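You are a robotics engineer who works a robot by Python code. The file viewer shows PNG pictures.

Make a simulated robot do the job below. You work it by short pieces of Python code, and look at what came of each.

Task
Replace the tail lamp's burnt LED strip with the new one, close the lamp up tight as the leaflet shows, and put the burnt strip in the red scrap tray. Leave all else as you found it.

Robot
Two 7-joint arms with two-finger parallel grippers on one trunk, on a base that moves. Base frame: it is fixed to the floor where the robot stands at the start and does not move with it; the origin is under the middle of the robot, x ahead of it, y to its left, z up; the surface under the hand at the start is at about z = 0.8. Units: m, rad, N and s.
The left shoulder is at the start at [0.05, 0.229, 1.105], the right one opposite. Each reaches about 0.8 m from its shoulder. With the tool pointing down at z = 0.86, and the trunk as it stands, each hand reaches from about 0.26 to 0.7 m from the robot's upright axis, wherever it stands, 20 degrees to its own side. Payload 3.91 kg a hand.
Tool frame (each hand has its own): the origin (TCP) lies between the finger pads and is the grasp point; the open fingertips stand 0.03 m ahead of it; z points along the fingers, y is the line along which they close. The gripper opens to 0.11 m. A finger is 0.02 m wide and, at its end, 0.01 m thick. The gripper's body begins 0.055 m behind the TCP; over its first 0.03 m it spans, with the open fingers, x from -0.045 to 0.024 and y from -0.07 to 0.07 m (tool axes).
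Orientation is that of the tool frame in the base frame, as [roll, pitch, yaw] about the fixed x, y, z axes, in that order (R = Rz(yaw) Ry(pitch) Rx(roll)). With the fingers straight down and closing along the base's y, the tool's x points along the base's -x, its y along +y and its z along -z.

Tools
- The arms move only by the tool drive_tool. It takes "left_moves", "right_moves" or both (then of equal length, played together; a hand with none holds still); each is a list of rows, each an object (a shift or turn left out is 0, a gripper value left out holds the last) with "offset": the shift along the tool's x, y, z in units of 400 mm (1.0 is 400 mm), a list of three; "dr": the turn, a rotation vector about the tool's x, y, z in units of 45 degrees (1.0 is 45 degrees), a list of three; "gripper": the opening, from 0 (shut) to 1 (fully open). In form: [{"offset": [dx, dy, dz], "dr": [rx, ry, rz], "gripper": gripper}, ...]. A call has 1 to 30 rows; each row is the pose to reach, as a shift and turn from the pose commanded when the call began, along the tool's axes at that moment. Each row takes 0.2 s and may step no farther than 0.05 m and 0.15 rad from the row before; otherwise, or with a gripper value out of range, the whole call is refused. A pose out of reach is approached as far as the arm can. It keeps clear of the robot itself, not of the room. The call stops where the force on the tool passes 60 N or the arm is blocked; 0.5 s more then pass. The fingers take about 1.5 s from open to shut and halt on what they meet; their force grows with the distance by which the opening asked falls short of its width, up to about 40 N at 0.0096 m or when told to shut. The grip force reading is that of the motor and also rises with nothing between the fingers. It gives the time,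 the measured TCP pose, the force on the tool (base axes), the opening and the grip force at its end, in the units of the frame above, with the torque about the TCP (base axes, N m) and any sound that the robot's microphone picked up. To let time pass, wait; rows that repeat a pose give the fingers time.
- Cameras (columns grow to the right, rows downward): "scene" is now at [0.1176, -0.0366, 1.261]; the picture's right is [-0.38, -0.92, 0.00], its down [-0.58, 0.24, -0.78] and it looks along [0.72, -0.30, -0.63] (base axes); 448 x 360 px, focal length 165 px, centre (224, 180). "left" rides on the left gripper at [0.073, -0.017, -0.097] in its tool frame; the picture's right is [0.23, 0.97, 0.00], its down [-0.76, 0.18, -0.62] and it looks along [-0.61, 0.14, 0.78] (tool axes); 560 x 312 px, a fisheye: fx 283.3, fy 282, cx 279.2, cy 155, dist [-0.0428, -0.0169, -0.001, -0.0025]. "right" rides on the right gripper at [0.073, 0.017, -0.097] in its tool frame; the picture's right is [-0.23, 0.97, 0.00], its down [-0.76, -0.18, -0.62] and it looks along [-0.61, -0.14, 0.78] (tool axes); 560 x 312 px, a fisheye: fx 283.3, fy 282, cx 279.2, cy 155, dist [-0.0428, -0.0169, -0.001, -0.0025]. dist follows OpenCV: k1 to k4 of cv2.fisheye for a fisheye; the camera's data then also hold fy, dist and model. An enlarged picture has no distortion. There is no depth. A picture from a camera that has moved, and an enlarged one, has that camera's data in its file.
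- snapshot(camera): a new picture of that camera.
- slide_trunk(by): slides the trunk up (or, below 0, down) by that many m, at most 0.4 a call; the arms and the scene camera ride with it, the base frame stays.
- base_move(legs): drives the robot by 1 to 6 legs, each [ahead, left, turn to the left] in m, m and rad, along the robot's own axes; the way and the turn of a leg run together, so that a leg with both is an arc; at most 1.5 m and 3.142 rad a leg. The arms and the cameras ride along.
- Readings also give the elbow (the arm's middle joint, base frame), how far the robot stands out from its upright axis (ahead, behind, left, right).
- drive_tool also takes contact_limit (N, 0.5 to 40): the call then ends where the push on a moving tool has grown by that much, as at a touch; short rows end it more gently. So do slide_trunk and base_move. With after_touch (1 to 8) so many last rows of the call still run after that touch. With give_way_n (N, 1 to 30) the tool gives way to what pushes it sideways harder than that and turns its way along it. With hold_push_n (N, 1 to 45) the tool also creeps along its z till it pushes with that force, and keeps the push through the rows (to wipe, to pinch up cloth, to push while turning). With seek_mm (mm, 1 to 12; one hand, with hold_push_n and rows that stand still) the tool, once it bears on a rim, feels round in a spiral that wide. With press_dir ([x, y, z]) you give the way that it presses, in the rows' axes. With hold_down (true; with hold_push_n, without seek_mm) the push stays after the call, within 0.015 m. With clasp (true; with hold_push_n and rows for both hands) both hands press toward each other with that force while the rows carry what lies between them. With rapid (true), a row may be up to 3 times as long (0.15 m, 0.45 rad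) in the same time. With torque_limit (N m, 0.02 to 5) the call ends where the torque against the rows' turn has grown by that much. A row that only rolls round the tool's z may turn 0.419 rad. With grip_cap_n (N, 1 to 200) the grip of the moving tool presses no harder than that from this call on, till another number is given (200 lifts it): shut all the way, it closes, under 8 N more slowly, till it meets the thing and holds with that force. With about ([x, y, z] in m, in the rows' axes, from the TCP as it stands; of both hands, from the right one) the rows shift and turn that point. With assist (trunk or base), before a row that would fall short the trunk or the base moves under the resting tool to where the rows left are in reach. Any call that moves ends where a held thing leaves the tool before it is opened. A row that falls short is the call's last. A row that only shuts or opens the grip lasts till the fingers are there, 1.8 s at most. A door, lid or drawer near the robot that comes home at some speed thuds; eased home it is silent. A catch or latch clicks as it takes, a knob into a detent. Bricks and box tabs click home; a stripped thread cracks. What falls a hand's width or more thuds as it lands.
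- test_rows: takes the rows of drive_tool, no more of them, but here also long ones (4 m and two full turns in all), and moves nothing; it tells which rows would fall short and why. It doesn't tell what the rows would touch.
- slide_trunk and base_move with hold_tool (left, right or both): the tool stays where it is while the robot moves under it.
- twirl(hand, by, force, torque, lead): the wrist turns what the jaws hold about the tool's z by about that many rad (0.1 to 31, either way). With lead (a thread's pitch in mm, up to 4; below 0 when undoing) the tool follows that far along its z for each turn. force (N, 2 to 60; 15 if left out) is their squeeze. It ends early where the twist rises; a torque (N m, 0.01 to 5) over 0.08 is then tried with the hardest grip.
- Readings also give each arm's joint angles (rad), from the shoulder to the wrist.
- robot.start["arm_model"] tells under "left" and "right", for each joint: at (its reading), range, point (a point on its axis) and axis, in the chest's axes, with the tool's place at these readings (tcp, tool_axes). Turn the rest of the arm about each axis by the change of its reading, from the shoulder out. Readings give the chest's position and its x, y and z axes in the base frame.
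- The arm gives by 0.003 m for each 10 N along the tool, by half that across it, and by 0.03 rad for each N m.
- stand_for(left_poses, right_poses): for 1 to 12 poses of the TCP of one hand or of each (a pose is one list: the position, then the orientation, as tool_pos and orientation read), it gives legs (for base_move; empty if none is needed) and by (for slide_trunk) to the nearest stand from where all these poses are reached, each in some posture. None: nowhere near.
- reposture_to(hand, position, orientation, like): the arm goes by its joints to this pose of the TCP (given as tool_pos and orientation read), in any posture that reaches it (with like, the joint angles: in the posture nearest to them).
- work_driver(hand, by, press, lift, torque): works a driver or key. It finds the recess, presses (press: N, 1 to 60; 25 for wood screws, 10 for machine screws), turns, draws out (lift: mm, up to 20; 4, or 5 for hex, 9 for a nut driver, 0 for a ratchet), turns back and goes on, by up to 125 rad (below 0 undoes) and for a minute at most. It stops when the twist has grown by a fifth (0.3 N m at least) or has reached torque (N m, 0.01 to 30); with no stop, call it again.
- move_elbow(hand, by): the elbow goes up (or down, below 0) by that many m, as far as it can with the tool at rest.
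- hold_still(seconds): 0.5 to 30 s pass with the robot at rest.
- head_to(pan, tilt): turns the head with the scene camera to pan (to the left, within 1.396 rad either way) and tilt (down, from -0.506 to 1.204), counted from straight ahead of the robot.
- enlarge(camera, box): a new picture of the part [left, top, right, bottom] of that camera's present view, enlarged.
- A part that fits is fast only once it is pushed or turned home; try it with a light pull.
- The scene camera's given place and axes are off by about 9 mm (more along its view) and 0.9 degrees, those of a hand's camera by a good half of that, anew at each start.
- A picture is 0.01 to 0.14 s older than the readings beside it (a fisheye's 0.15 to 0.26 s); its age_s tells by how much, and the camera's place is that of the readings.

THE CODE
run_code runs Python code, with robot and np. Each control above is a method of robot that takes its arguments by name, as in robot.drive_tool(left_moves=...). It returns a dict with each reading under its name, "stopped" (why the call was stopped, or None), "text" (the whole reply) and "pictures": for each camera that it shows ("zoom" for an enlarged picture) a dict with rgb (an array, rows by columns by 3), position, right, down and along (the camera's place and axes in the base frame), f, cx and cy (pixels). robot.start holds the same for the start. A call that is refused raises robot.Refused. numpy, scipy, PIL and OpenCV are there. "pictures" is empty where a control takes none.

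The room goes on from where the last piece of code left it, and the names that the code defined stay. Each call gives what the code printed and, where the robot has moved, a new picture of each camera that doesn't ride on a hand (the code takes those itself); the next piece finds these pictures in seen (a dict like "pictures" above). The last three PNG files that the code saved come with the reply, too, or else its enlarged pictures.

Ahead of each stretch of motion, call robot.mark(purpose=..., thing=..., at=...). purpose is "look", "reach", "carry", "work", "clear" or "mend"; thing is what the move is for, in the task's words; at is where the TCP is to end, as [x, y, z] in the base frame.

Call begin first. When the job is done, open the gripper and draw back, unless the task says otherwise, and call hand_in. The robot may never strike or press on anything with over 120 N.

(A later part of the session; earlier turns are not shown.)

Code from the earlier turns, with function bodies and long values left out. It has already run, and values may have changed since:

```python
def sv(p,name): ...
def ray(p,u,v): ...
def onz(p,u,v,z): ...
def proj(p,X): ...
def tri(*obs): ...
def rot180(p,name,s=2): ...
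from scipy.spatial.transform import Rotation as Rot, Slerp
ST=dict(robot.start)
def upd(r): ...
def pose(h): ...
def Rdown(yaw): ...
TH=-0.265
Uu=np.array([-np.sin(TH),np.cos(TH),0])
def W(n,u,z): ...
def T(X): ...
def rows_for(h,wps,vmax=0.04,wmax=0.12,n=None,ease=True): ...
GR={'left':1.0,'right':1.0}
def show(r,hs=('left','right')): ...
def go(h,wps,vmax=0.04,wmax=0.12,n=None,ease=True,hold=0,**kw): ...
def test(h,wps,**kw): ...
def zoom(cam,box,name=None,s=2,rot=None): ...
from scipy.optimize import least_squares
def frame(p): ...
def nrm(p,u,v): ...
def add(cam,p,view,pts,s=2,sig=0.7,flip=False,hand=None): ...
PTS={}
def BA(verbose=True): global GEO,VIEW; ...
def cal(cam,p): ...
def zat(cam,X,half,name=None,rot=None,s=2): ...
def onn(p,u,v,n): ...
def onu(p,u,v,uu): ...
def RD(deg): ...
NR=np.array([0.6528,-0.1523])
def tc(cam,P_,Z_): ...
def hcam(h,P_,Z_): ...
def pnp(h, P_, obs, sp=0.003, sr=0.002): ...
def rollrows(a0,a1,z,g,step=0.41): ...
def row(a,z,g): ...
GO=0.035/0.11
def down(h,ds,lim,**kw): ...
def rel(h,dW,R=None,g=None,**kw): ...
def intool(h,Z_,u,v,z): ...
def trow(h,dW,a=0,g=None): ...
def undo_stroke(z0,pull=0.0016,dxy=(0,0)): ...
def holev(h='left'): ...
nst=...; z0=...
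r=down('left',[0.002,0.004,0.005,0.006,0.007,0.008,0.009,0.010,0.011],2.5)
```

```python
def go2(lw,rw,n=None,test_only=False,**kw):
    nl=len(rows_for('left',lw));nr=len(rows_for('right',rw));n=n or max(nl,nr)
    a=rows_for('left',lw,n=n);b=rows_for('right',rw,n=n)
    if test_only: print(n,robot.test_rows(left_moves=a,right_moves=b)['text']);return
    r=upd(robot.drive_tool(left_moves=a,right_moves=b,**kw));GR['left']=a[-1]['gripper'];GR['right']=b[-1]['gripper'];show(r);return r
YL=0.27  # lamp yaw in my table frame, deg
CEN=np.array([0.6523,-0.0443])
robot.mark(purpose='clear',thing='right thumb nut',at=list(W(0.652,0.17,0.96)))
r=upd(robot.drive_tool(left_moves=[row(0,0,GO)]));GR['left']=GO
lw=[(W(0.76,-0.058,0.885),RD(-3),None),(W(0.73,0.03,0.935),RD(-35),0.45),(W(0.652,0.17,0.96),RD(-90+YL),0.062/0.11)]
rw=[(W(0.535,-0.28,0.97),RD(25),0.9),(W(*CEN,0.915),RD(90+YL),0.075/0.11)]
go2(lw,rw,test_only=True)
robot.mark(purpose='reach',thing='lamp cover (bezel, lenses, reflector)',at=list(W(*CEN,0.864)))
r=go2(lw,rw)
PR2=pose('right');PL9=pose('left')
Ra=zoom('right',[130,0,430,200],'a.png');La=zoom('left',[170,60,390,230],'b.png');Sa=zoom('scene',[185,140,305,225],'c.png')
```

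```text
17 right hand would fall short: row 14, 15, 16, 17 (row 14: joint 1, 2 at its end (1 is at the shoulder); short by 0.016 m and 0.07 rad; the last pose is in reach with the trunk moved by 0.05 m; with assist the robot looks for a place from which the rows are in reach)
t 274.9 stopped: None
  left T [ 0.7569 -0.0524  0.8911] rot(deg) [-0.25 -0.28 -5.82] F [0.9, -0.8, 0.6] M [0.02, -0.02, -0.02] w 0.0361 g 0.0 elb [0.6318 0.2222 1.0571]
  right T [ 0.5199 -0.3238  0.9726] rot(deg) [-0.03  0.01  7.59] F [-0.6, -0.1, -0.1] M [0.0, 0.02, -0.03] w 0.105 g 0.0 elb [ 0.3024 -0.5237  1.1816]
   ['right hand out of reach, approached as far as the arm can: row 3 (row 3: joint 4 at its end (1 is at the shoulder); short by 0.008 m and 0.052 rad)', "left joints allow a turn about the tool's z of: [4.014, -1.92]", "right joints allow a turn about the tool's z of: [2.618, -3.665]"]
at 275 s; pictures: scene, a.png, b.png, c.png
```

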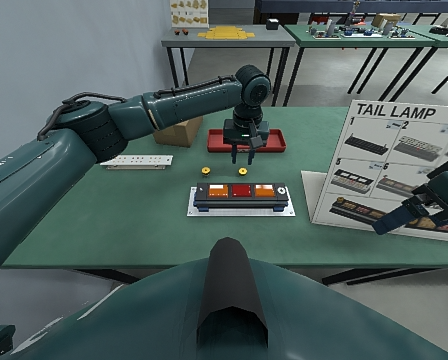

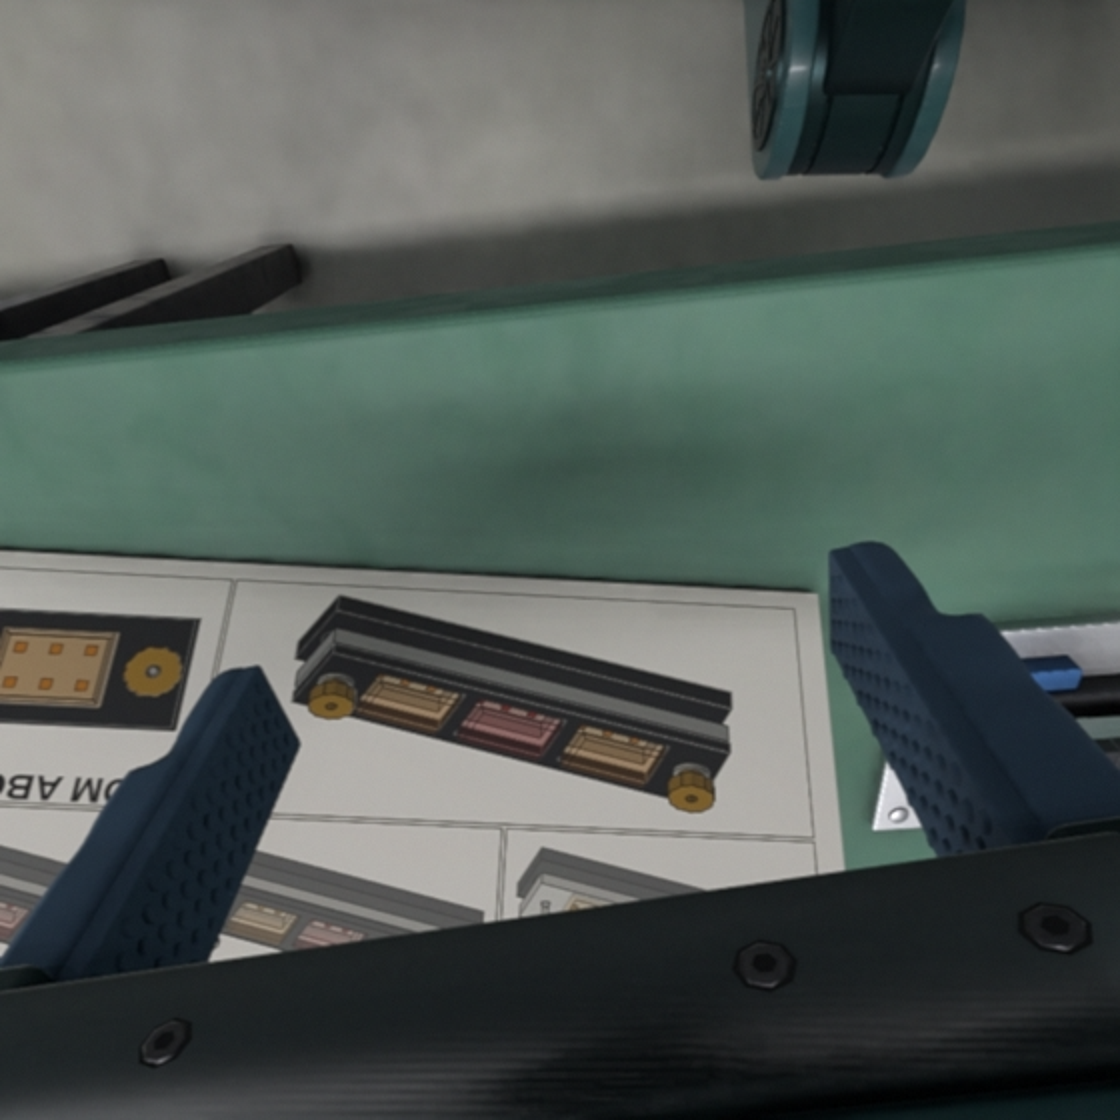

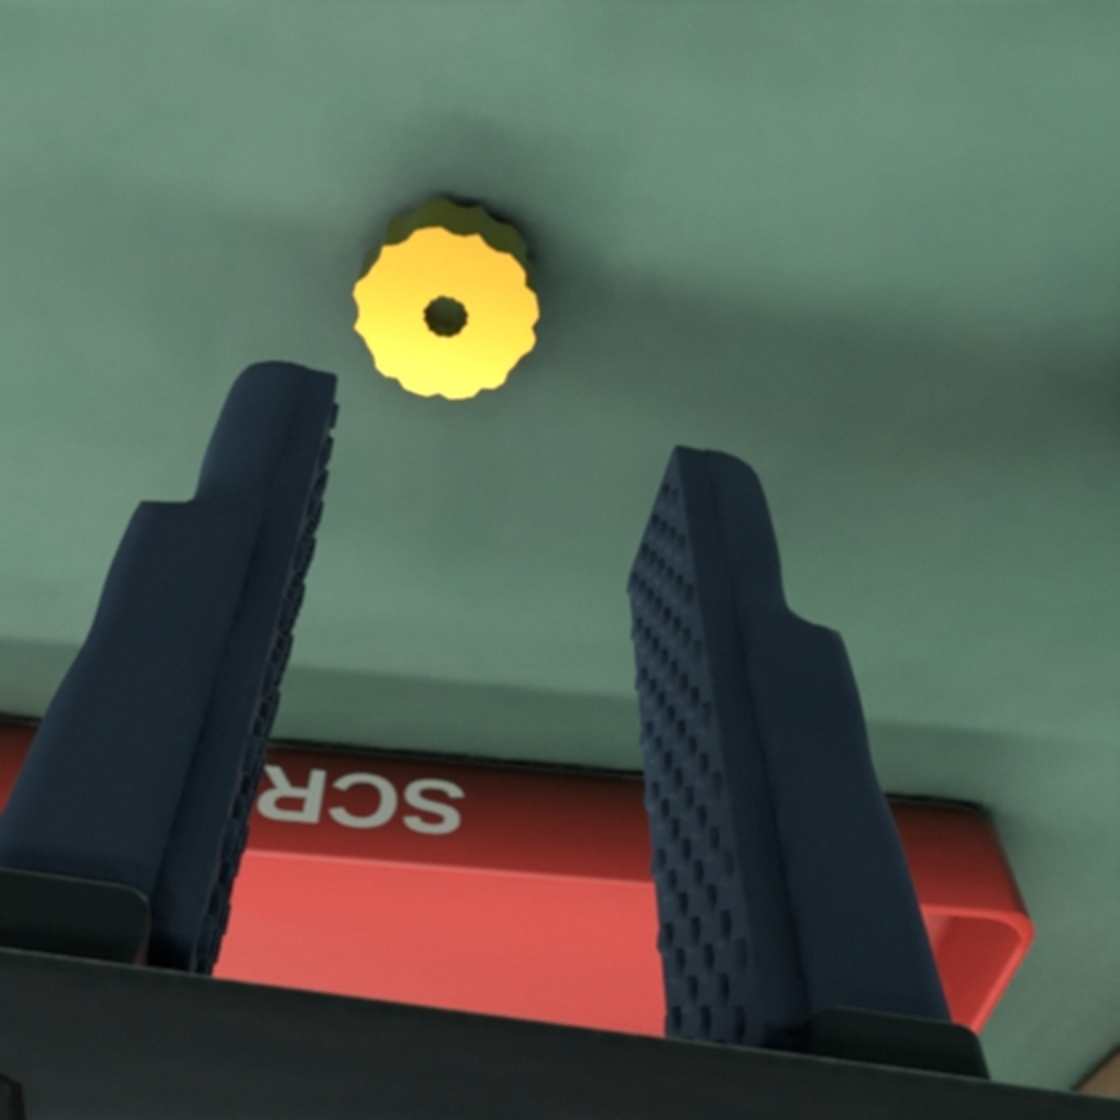

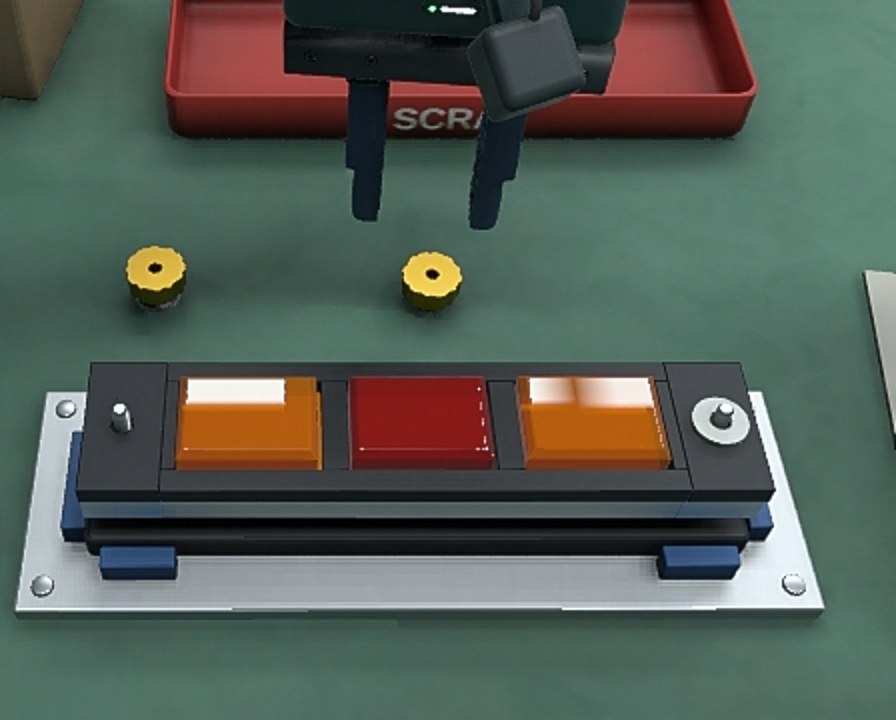

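```python
GR['left']=ST['left_width']/0.11;GR['right']=ST['right_width']/0.11
print(ST['right_joint angles'],ST['chest position'])
for via in ([(W(0.575,-0.27,0.96),RD(15),0.8),(W(0.62,-0.17,0.94),RD(45),0.72)],[(W(0.575,-0.27,0.96),RD(0),0.8),(W(0.62,-0.17,0.94),RD(-30),0.72)]):
  for y in (90,-90):
    rw=via+[(W(*CEN,0.915),RD(y+YL),0.075/0.11),(W(*CEN,0.864),None,None)]
    try: test('right',rw)
    except Exception as e: print(e)
```

```text
[0.515, 1.868, -0.33, 2.513, 1.887, -1.48, 0.672] [0.2654, -0.0712, 1.1016]
right hand would fall short: row 12, 13, 14, 15, 16, 17 (row 12: joint 1, 2 at its end (1 is at the shoulder); short by 0.012 m and 0.052 rad; the last pose is in reach with the trunk moved by -0.05 m; with assist the robot looks for a place from which the rows are in reach)
the rows must be a list of 1 to 30 entries
right hand would fall short: row 19, 20, 21, 22, 23, 24, 25, 26, 27, 28, 29, 30 (row 19: joint 1, 2 at its end (1 is at the shoulder); short by 0.005 m and 0.052 rad; the last pose is in reach with the trunk moved by -0.05 m; with assist the robot looks for a place from which the rows are in reach)
right hand would fall short: row 14, 15, 16, 17, 18, 19, 20 (row 14: joint 1, 2 at its end (1 is at the shoulder); short by 0.014 m and 0.105 rad; the last pose is in reach with the trunk moved by -0.05 m; with assist the robot looks for a place from which the rows are in reach)
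at 275 s; pictures: scene
```

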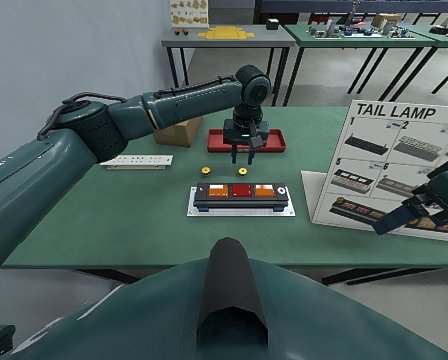

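```python
AM=robot.start['arm_model']
def fk(h,q):
    m=AM[h];Rr=np.eye(3);t=np.zeros(3);pts=[]
    for i in range(7):
        p=np.array(m['point'][i]);ax=np.array(m['axis'][i]);ax=ax/np.linalg.norm(ax);pts.append(Rr@p+t)
        Ri=Rot.from_rotvec(ax*(q[i]-m['at'][i])).as_matrix();t=t+Rr@(p-Ri@p);Rr=Rr@Ri
    C=np.array(ST['chest axes']).T;c=np.array(ST['chest position'])
    U,_,Vt=np.linalg.svd(C);C=U@Vt
    Rt=Rot.from_matrix(C@Rr@np.array(m['tool_axes']).T)
    return c+C@(Rr@np.array(m['tcp'])+t),Rt,[c+C@p for p in pts]
q=np.array(ST['right_joint angles']);p,Rt,pts=fk('right',q);print(T(p),T(pose('right')[0]),(Rt*pose('right')[1].inv()).as_rotvec(),T(pts[3]))
print(T(fk('left',ST['left_joint angles'])[0]),T(pose('left')[0]))
def ik(h,P,Rr,q0,elz=None):
    lo,hi=np.array(AM[h]['range']).T
    def f(q):
        p,Rt,pts=fk(h,q);o=[(p-P)*100,(Rt*Rr.inv()).as_rotvec()*20,(q-q0)*0.02]
        if elz is not None:o.append([(pts[3][2]-elz)*10])
        return np.concatenate(o)
    s=least_squares(f,np.clip(q0,lo+1e-3,hi-1e-3),bounds=(lo,hi));return s.x,np.linalg.norm(s.fun[:6])
for y in(90,-90):
  for elz in(1.04,1.08,1.12):
    q1,e=ik('right',W(*CEN,0.915),RD(y),np.array([1.5,0.5,1.5,2.0,1.5,-1.6,0]),elz);q2,e2=ik('right',W(*CEN,0.915),RD(y),np.array([1.5,0.5,-1.5,2.0,1.5,-1.6,0]),elz)
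    print(y,elz,q1,round(e,3),'|',q2,round(e2,3))
```

```text
[ 0.5206 -0.3239  0.9735] [ 0.5199 -0.3238  0.9726] [ 0.0015  0.0007 -0.0003] [ 0.2994 -0.5265  1.1845]
[ 0.757  -0.0513  0.8902] [ 0.7569 -0.0524  0.8911]
90 1.04 [ 1.3406  0.4123 -1.3129  1.9493  1.4315 -1.7984 -0.0774] 0.0 | [ 1.3408  0.4124 -1.3131  1.9493  1.4316 -1.7982 -0.0774] 0.0
90 1.08 [ 1.4893  0.4368 -1.4723  1.9494  1.5255 -1.6572 -0.0642] 0.0 | [ 1.4895  0.4368 -1.4725  1.9494  1.5256 -1.657  -0.0642] 0.0
90 1.12 [ 1.6387  0.4393 -1.6322  1.9494  1.6159 -1.5178 -0.0642] 0.0 | [ 1.6389  0.4393 -1.6324  1.9494  1.616  -1.5176 -0.0642] 0.0
-90 1.04 [ 1.1423  0.3432 -1.0972  1.9442  1.2858 -1.9951  3.002 ] 0.278 | [ 1.1424  0.3432 -1.0973  1.9442  1.2859 -1.9951  3.002 ] 0.278
-90 1.08 [ 1.1911  0.3668 -1.1491  1.9394  1.3275 -1.9427  3.002 ] 0.512 | [ 1.1911  0.3668 -1.1491  1.9394  1.3276 -1.9426  3.002 ] 0.512
-90 1.12 [ 1.8869  0.3973 -1.9026  1.9325  1.7985 -1.279   3.002 ] 0.591 | [ 1.8871  0.3973 -1.9027  1.9325  1.7985 -1.2789  3.002 ] 0.591
at 275 s; pictures: none, as the robot has not moved
```

```python
B1=W(0.584,-0.234,0.80);T1=W(0.735,-0.254,1.065);B2=W(0.523,-0.665,0.80)
e1=(B2-B1);L1_=np.linalg.norm(e1);e1/=L1_;e2=T1-B1;e2-=e1*(e2@e1);L2_=np.linalg.norm(e2);e2/=L2_
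def dleaf(X):
    a=np.clip((X-B1)@e1,0,L1_);b=np.clip((X-B1)@e2,0,L2_);return np.linalg.norm(X-B1-a*e1-b*e2)
def handpts(h,p,Rt,w=0.11):
    s=-1 if h=='left' else 1
    L=[[x,y,z] for x in(-0.01,0.01) for y in(-w/2-0.012,w/2+0.012) for z in(0.03,-0.02)]+[[x,y,z] for x in(-0.025,0.025) for y in(-0.07,0.07) for z in(-0.055,-0.1)]+[[0.105,s*0.025,-0.11],[0.085,s*0.04,-0.085],[0.09,0,-0.085],[-0.045,0,-0.06]]
    return [p+Rt.apply(l) for l in L]
qg,_=ik('right',W(*CEN,0.93),RD(90),np.array([1.5,0.5,-1.5,2.0,1.5,-1.6,0]),1.09)
for s in np.linspace(0,1,11):
    qq=q+(qg-q)*s;p,Rt,pts=fk('right',qq)
    fa=[pts[3]+(pts[5]-pts[3])*t for t in np.linspace(0,1,8)]
    print(round(s,1),T(p),np.round(np.degrees((Rt*Rdown(TH).inv()).as_rotvec())),'hand',round(min(dleaf(x) for x in handpts('right',p,Rt)),3),'minz',round(min(x[2] for x in handpts('right',p,Rt)),3),'forearm',round(min(dleaf(x) for x in fa),3),T(pts[3]))
```

```text
0.0 [ 0.5206 -0.3239  0.9735] [0. 0. 8.] hand 0.091 minz 0.943 forearm 0.224 [ 0.2994 -0.5265  1.1845]
0.1 [ 0.5402 -0.3118  0.9637] [ 6. -3. 12.] hand 0.064 minz 0.927 forearm 0.203 [ 0.3168 -0.5358  1.1439]
0.2 [ 0.5603 -0.2942  0.9542] [10. -5. 18.] hand 0.037 minz 0.912 forearm 0.18 [ 0.3422 -0.5383  1.1073]
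0.3 [ 0.5802 -0.2709  0.9459] [14. -7. 24.] hand 0.012 minz 0.899 forearm 0.156 [ 0.3742 -0.5338  1.0766]
0.4 [ 0.5988 -0.2424  0.9395] [17. -8. 32.] hand 0.003 minz 0.891 forearm 0.134 [ 0.4111 -0.5227  1.0534]
0.5 [ 0.6151 -0.21    0.9351] [18. -9. 41.] hand 0.003 minz 0.886 forearm 0.116 [ 0.4507 -0.505   1.0386]
0.6 [ 0.6283 -0.175   0.9326] [18. -9. 50.] hand 0.004 minz 0.885 forearm 0.104 [ 0.4909 -0.4815  1.0329]
0.7 [ 0.638  -0.1393  0.9314] [16. -8. 60.] hand 0.031 minz 0.886 forearm 0.105 [ 0.5293 -0.4525  1.0361]
0.8 [ 0.6445 -0.1045  0.9309] [12. -6. 70.] hand 0.078 minz 0.89 forearm 0.108 [ 0.5638 -0.419   1.0475]
0.9 [ 0.6488 -0.0725  0.9305] [ 7. -3. 80.] hand 0.095 minz 0.894 forearm 0.107 [ 0.5925 -0.3815  1.066 ]
1.0 [ 0.6523 -0.0443  0.93  ] [-0. -0. 90.] hand 0.124 minz 0.9 forearm 0.106 [ 0.6139 -0.341   1.09  ]
at 275 s; pictures: none, as the robot has not moved
```

```python
P0,R0_,_=fk('right',q);qq=q.copy()
for elz in np.arange(1.18,0.99,-0.015):
    qq,e=ik('right',P0,R0_,qq,elz);print(round(elz,3),qq,round(e,3),T(fk('right',qq)[2][3]))
best=[]
for n_,u_,z_,y in((0.55,-0.10,0.96,60),(0.56,-0.05,0.96,90),(0.53,-0.05,0.98,60),(0.58,-0.044,0.97,90),(0.54,-0.15,0.98,30),(0.52,-0.32,0.973,8)):
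  for elz in (1.08,1.14):
    qg,e=ik('right',W(n_,u_,z_),RD(y),np.array([1.5,0.5,-1.5,2.0,1.5,-1.6,0]),elz)
    tr=[fk('right',q+(qg-q)*s) for s in np.linspace(0,1,21)]
    print((n_,u_,z_,y,elz),np.round(qg,2),round(e,3),'clear',round(min(dleaf(x) for p,Rt,_ in tr for x in handpts('right',p,Rt)),3),'minz',round(min(x[2] for p,Rt,_ in tr for x in handpts('right',p,Rt)),3))
```

```text
1.18 [ 0.5331  1.8531 -0.3415  2.513   1.8821 -1.4954  0.677 ] 0.0 [ 0.3002 -0.5278  1.18  ]
1.165 [ 0.6063  1.8046 -0.393   2.513   1.8663 -1.5464  0.693 ] 0.0 [ 0.3031 -0.5315  1.165 ]
1.15 [ 0.7106  1.7577 -0.4757  2.513   1.8515 -1.5973  0.7081] 0.0 [ 0.3064 -0.5345  1.15  ]
1.135 [ 0.874   1.7135 -0.6178  2.513   1.8375 -1.6483  0.7224] 0.0 [ 0.3101 -0.5367  1.135 ]
1.12 [ 1.159   1.6756 -0.8815  2.5131  1.8241 -1.6993  0.7361] 0.0 [ 0.3141 -0.5381  1.1201]
1.105 [ 1.6611  1.6526 -1.3624  2.5131  1.8114 -1.7505  0.7491] 0.0 [ 0.3185 -0.5388  1.1052]
1.09 [ 2.2851  1.6578 -1.965   2.5132  1.799  -1.8025  0.7618] 0.0 [ 0.3233 -0.5386  1.0902]
1.075 [ 2.7165  1.6884 -2.3747  2.5133  1.7869 -1.8556  0.7742] 0.0 [ 0.3285 -0.5377  1.0751]
1.06 [ 2.9266  1.7251 -2.5656  2.5133  1.7767 -1.9019  0.7843] 0.007 [ 0.3332 -0.5362  1.062 ]
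1.045 [ 2.9291  1.731  -2.5656  2.5133  1.7756 -1.9064  0.7826] 0.055 [ 0.3329 -0.536   1.0602]
1.03 [ 2.9317  1.737  -2.5656  2.5133  1.7744 -1.911   0.781 ] 0.104 [ 0.3327 -0.5357  1.0585]
1.015 [ 2.9344  1.743  -2.5656  2.5133  1.7732 -1.9157  0.7794] 0.153 [ 0.3324 -0.5355  1.0567]
1.0 [ 2.9371  1.7491 -2.5656  2.5133  1.772  -1.9204  0.7777] 0.202 [ 0.3321 -0.5352  1.0549]
(0.55, -0.1, 0.96, 60, 1.08) [ 1.47  0.61 -1.27  2.38  1.69 -1.8   0.73] 0.0 clear 0.042 minz 0.903
(0.55, -0.1, 0.96, 60, 1.14) [ 1.71  0.65 -1.51  2.38  1.76 -1.59  0.69] 0.0 clear 0.045 minz 0.907
(0.56, -0.05, 0.96, 90, 1.08) [ 1.48  0.42 -1.3   2.25  1.65 -1.8   0.26] 0.0 clear 0.024 minz 0.9
(0.56, -0.05, 0.96, 90, 1.14) [ 1.7   0.45 -1.5   2.25  1.74 -1.59  0.23] 0.0 clear 0.028 minz 0.906
(0.53, -0.05, 0.98, 60, 1.08) [ 1.47  0.37 -1.22  2.32  1.73 -1.86  0.91] 0.0 clear 0.048 minz 0.907
(0.53, -0.05, 0.98, 60, 1.14) [ 1.69  0.42 -1.4   2.32  1.8  -1.66  0.87] 0.0 clear 0.049 minz 0.912
(0.58, -0.044, 0.97, 90, 1.08) [ 1.48  0.4  -1.27  2.17  1.65 -1.84  0.2 ] 0.0 clear 0.016 minz 0.903
(0.58, -0.044, 0.97, 90, 1.14) [ 1.7   0.44 -1.48  2.17  1.75 -1.63  0.17] 0.0 clear 0.02 minz 0.908
(0.54, -0.15, 0.98, 30, 1.08) [ 1.44  0.79 -1.12  2.47  1.79 -1.86  1.16] 0.0 clear 0.071 minz 0.917
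(0.54, -0.15, 0.98, 30, 1.14) [ 1.73  0.86 -1.42  2.47  1.85 -1.65  1.11] 0.0 clear 0.07 minz 0.918
(0.52, -0.32, 0.973, 8, 1.08) [ 2.73  1.67 -2.39  2.51  1.8  -1.84  0.78] 0.186 clear 0.09 minz 0.929
(0.52, -0.32, 0.973, 8, 1.14) [ 0.74  1.72 -0.49  2.51  1.85 -1.63  0.73] 0.181 clear 0.09 minz 0.943
at 275 s; pictures: none, as the robot has not moved
```

```python
r=upd(robot.move_elbow(hand='right',by=-0.07));show(r,('right',));print(ST['right_joint angles'])
lw=[(W(0.73,0.03,0.935),RD(-35),0.45),(W(0.652,0.17,0.96),RD(-90+YL),0.062/0.11)]
rw=[(W(0.572,-0.27,0.96),RD(15),0.8),(W(0.615,-0.16,0.94),RD(48),0.72),(W(*CEN,0.915),RD(90+YL),0.075/0.11)]
go2(lw,rw,test_only=True)
def pathclear(h,wps):
    p0,r0=pose(h);o=[]
    for rw_ in rows_for(h,wps):
        p=p0+r0.apply(np.array(rw_['offset'])*0.4);Rt=r0*Rot.from_rotvec(np.array(rw_['dr'])*np.pi/4);o.append(min(dleaf(x) for x in handpts(h,p,Rt,rw_['gripper']*0.11)))
    return round(min(o),3)
print(pathclear('right',rw))
```

```text
t 276.5 stopped: None
  right T [ 0.5198 -0.3238  0.9727] rot(deg) [-0.03  0.01  7.59] F [0.8, 0.8, 0.0] M [-0.03, 0.0, -0.01] w 0.105 g 0.1 elb [ 0.3145 -0.5379  1.1198]
[1.154, 1.674, -0.867, 2.512, 1.831, -1.705, 0.737]
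16 every row is in reach
0.015
at 277 s; pictures: scene
```

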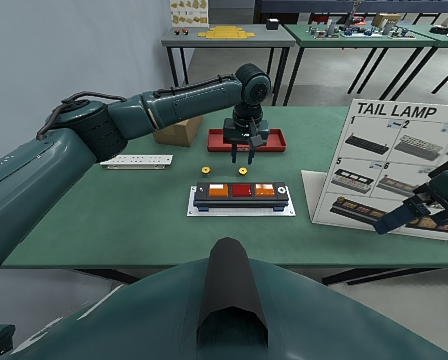

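```python
rw=[(W(0.562,-0.265,0.975),RD(10),0.75),(W(0.575,-0.14,0.962),RD(40),0.7),(W(*CEN,0.915),RD(90+YL),0.075/0.11)]
print(pathclear('right',rw))
nl=len(rows_for('left',lw));nr=len(rows_for('right',rw));n=max(nl,nr)
t_=robot.test_rows(left_moves=rows_for('left',lw,n=n),right_moves=rows_for('right',rw,n=n))['text'];print(n,t_)
if t_.startswith('every row'):
    r=go2(lw,rw);print(ST['right_joint angles'])
    PR2=pose('right');PL9=pose('left')
    Ra=zoom('right',[130,0,430,200],'a.png');La=zoom('left',[170,60,390,230],'b.png');Sa=zoom('scene',[185,140,305,225],'c.png')
```

```text
0.054
16 every row is in reach
t 280.2 stopped: None
  left T [0.6527 0.1704 0.9604] rot(deg) [  0.17   0.21 -89.82] F [0.8, -0.1, 0.0] M [0.0, 0.03, 0.0] w 0.0612 g 0.0 elb [0.5492 0.4449 1.0841]
  right T [ 0.6509 -0.043   0.9158] rot(deg) [ 0.48  0.13 90.62] F [0.4, 0.1, 0.3] M [-0.02, 0.01, 0.01] w 0.0754 g 0.1 elb [ 0.608  -0.3379  1.0639]
   ["left joints allow a turn about the tool's z of: [2.618, -3.316]", "right joints allow a turn about the tool's z of: [3.142, -2.793]"]
[1.433, 0.426, -1.41, 1.941, 1.497, -1.71, -0.082]
at 280 s; pictures: scene, a.png, b.png, c.png
```

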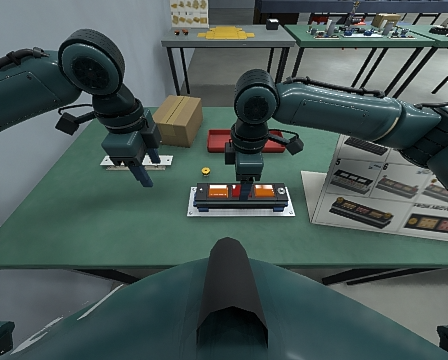

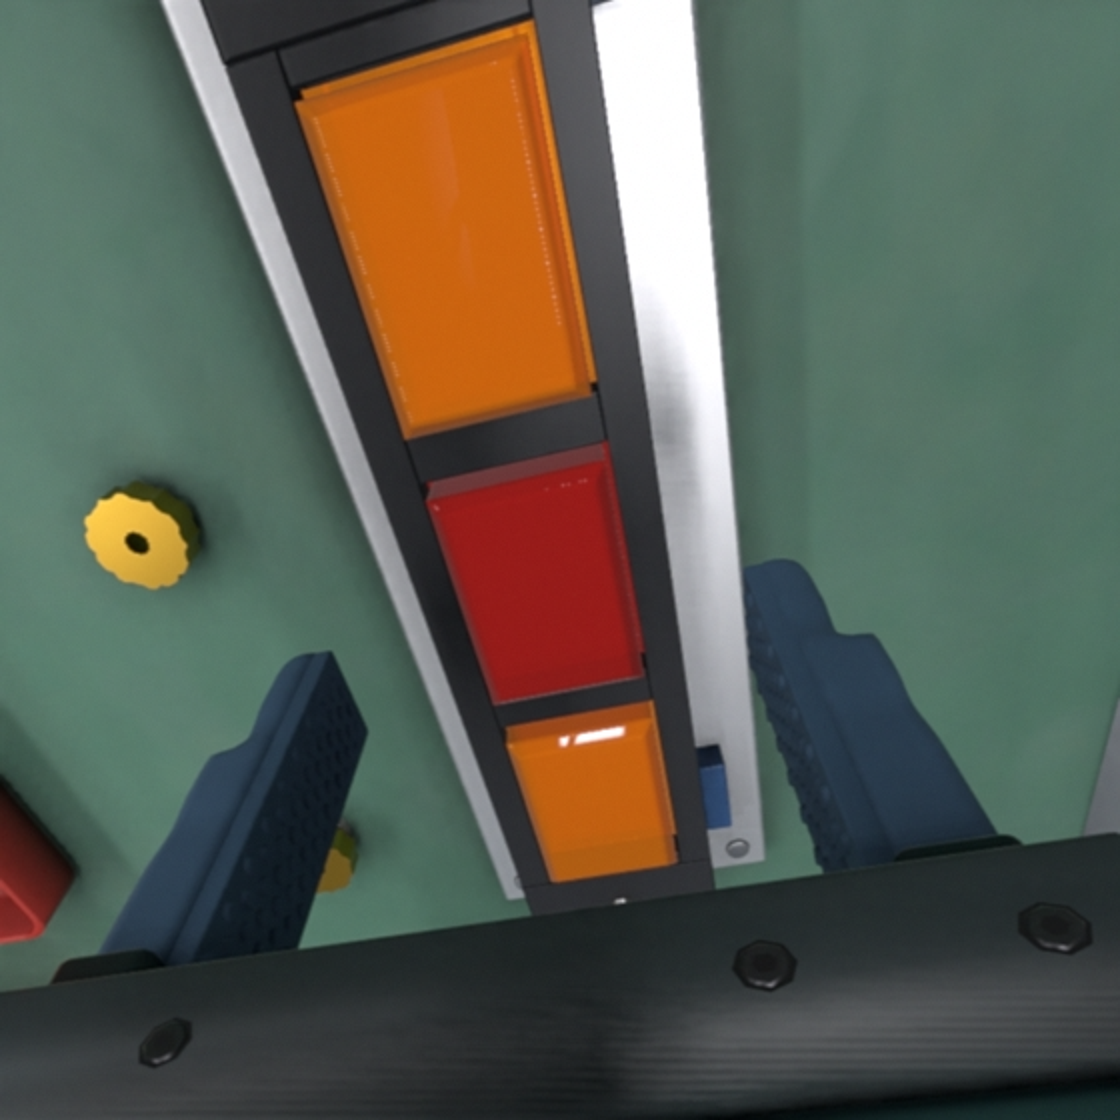

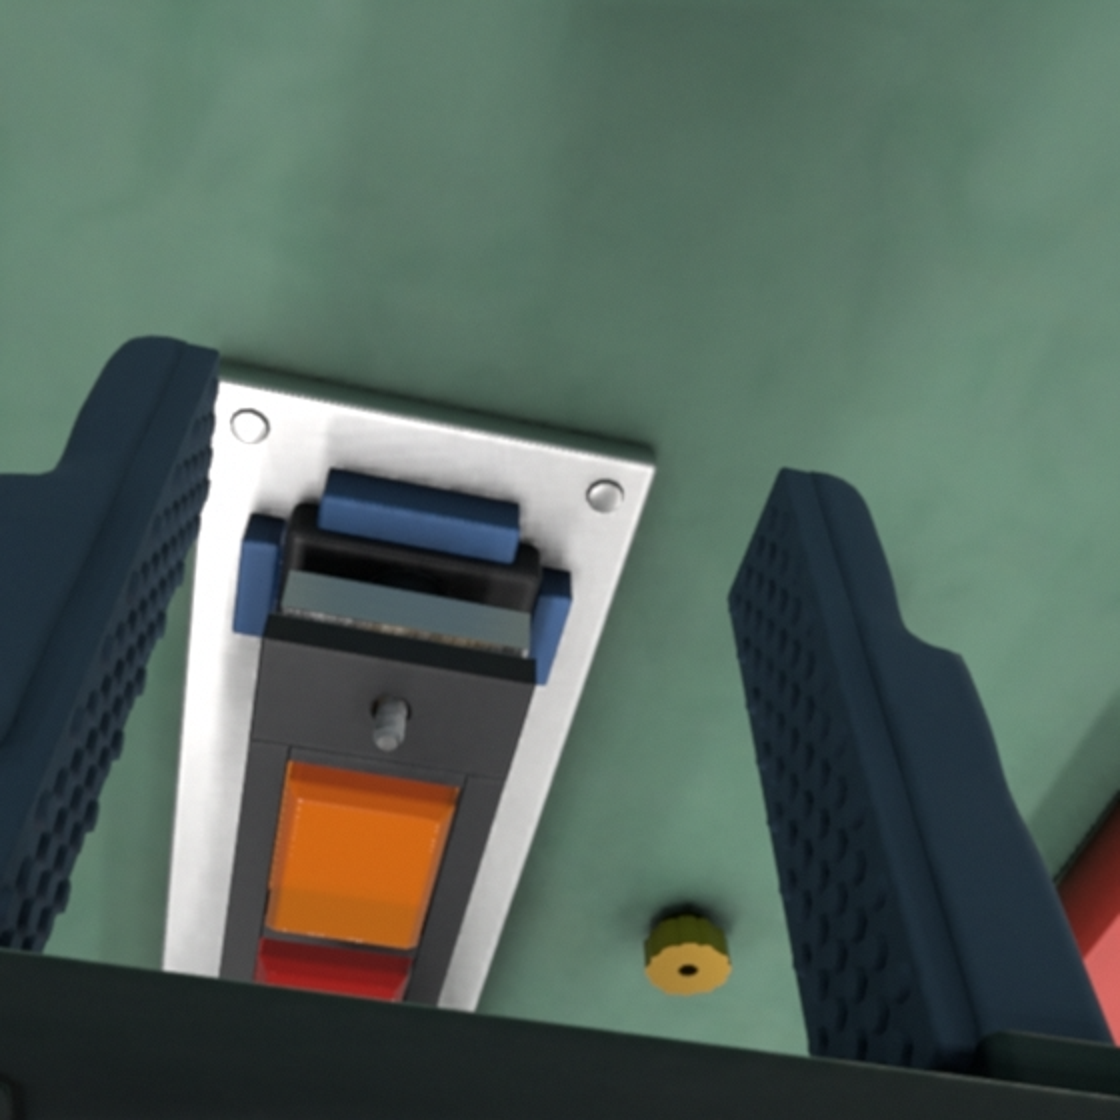

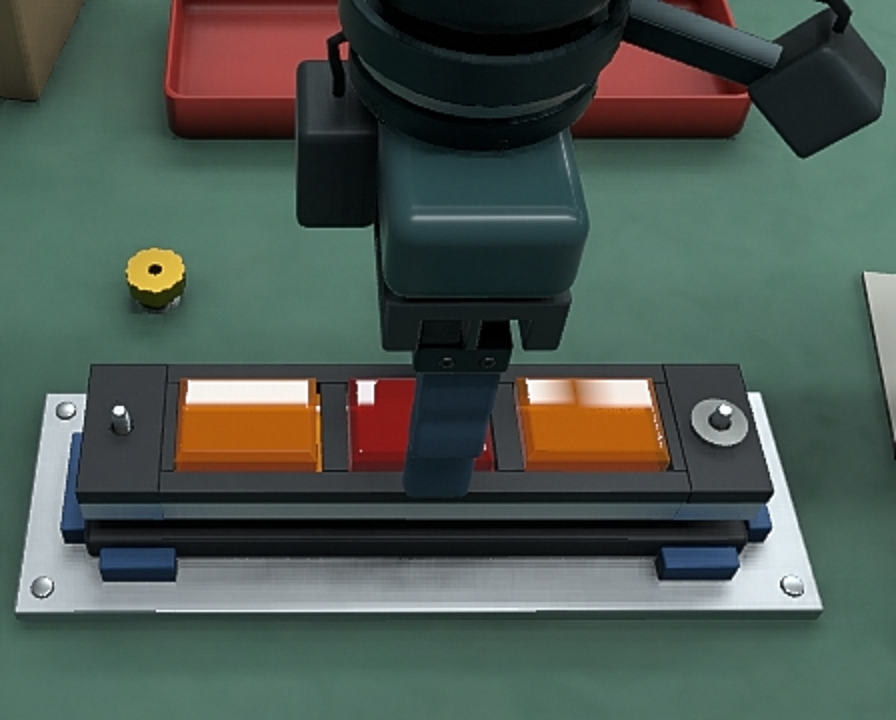

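```python
Lb=zat('left',W(0.652,0.076,0.845),42,'a.png');Sb=zat('scene',W(0.63,0.07,0.845),15,'b.png');Sc=zat('scene',W(0.63,-0.155,0.845),15,'c.png')
```

```text
at 280 s; pictures: a.png, b.png, c.png
```

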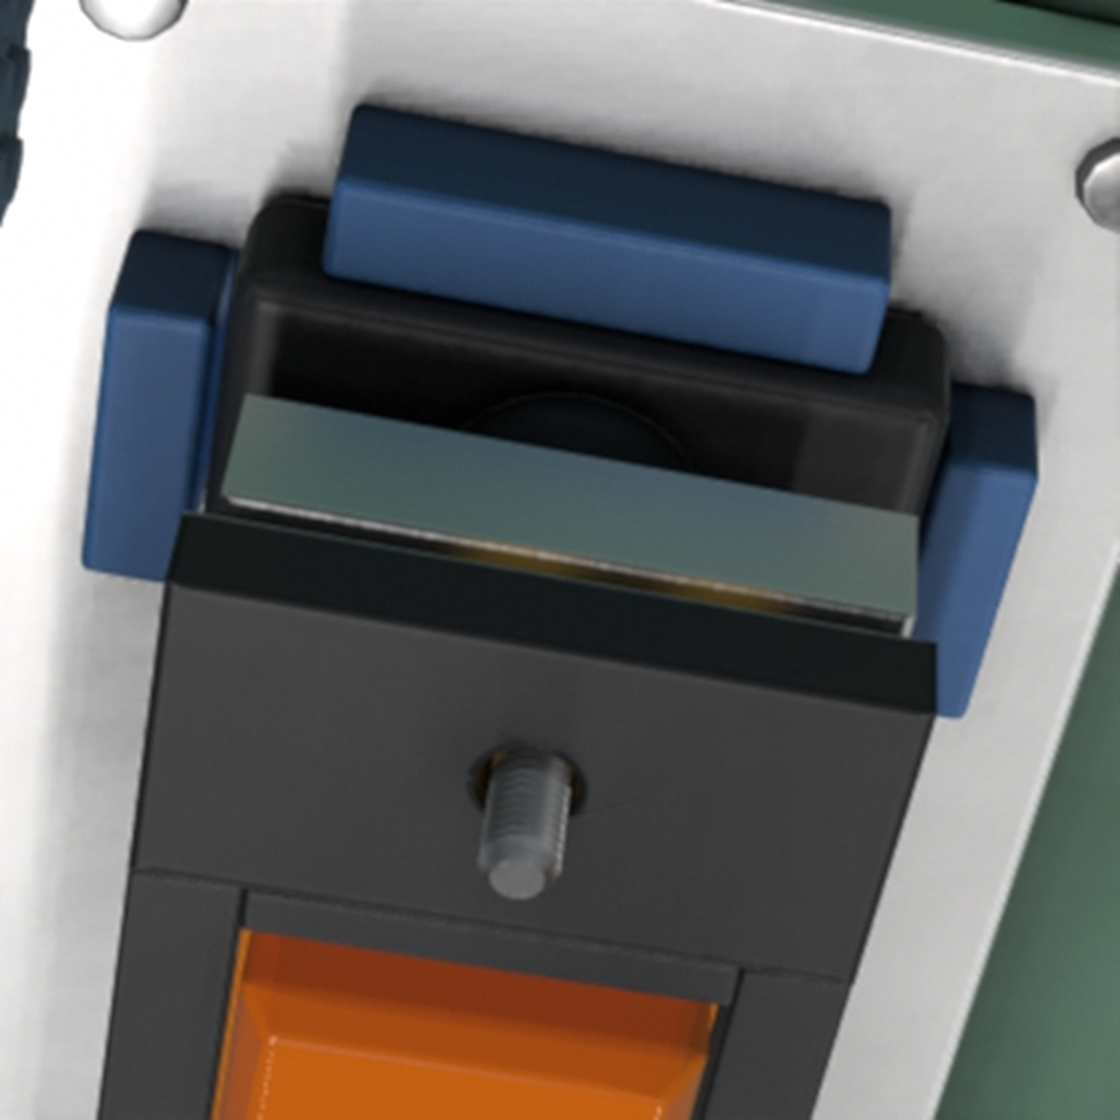

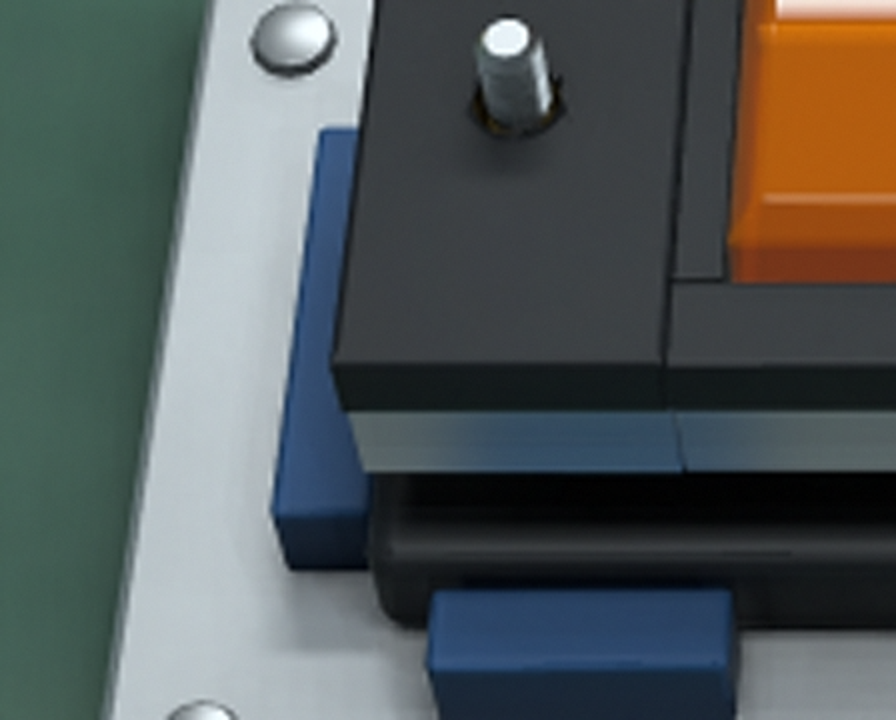

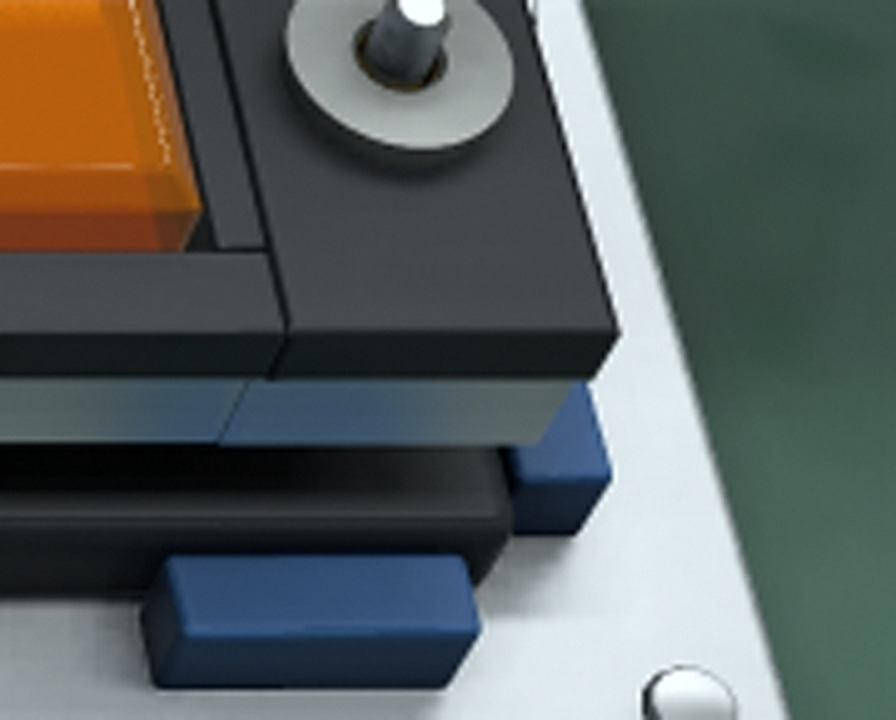

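```python
a=pnp('left',PL9,[(La,PTS[k_],u,v) for k_,(u,v) in dict(rFL=(249,426),rBL=(605,496),pBL=(655,464)).items()],sp=0.001);print(T(a[0]))
h=hcam('left',a,Lb);sb=cal('scene',Sb)
X,e=tri((h,169/2,581/2),(sb,332/2,363/2));print('bezel FL top',T(X),e);ub=X@Uu
X,e=tri((h,246/2,394/2),(sb,364/2,472/2));print('refl FL bottom',T(X),e);ur=X@Uu
X,e=tri((h,518/2,877/2),(sb,506/2,36/2));print('stud tip',T(X),e)
for nm,(u,v),uu in(('bez top F',(169,581),ub),('bez top B',(936,711),ub),('bez bot F',(184,513),ub),('bez bot B',(936,643),ub),('refl top F',(222,494),ur),('refl top B',(913,614),ur),('refl bot F',(246,394),ur),('refl bot B',(918,516),ur)):
    print(nm,T(onu(h,u/2,v/2,uu)))
print('hole',[T(onz(h,u/2,v/2,0.8555)) for u,v in((468,778),(587,795))])
```

```text
pnp d(T) [ 0.0009  0.0001 -0.0006] rot [ 0.     -0.001  -0.0004] res [ 0.7 -0.6 -0.1 -0.6 -0.3  1.1]
[0.6536 0.1704 0.9598]
bezel FL top [0.6244 0.0779 0.8558] [array([-0.5, -0.5]), array([ 0.3, -0.5])]
refl FL bottom [0.6263 0.0782 0.8334] [array([-0.6, -0.7]), array([ 0.4, -0.7])]
stud tip [0.6524 0.0642 0.8654] [array([-0.2, -0.2]), array([ 0.1, -0.2])]
bez top F [0.6245 0.0779 0.8559]
bez top B [0.6801 0.0779 0.8553]
bez bot F [0.6243 0.0779 0.8482]
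bez bot B [0.6801 0.0779 0.8476]
refl top F [0.6266 0.0782 0.8458]
refl top B [0.6782 0.0782 0.8452]
refl bot F [0.6265 0.0782 0.8335]
refl bot B [0.6785 0.0782 0.8332]
hole [array([0.6478, 0.0637, 0.8555]), array([0.6567, 0.064 , 0.8555])]
at 280 s; pictures: none, as the robot has not moved
```

```python
Rb=zoom('right',[180,70,390,280],'a.png');Rc=zoom('right',[60,160,500,312],'b.png');Rd=zoom('right',[120,0,400,100],'c.png')
```

```text
at 280 s; pictures: a.png, b.png, c.png
```

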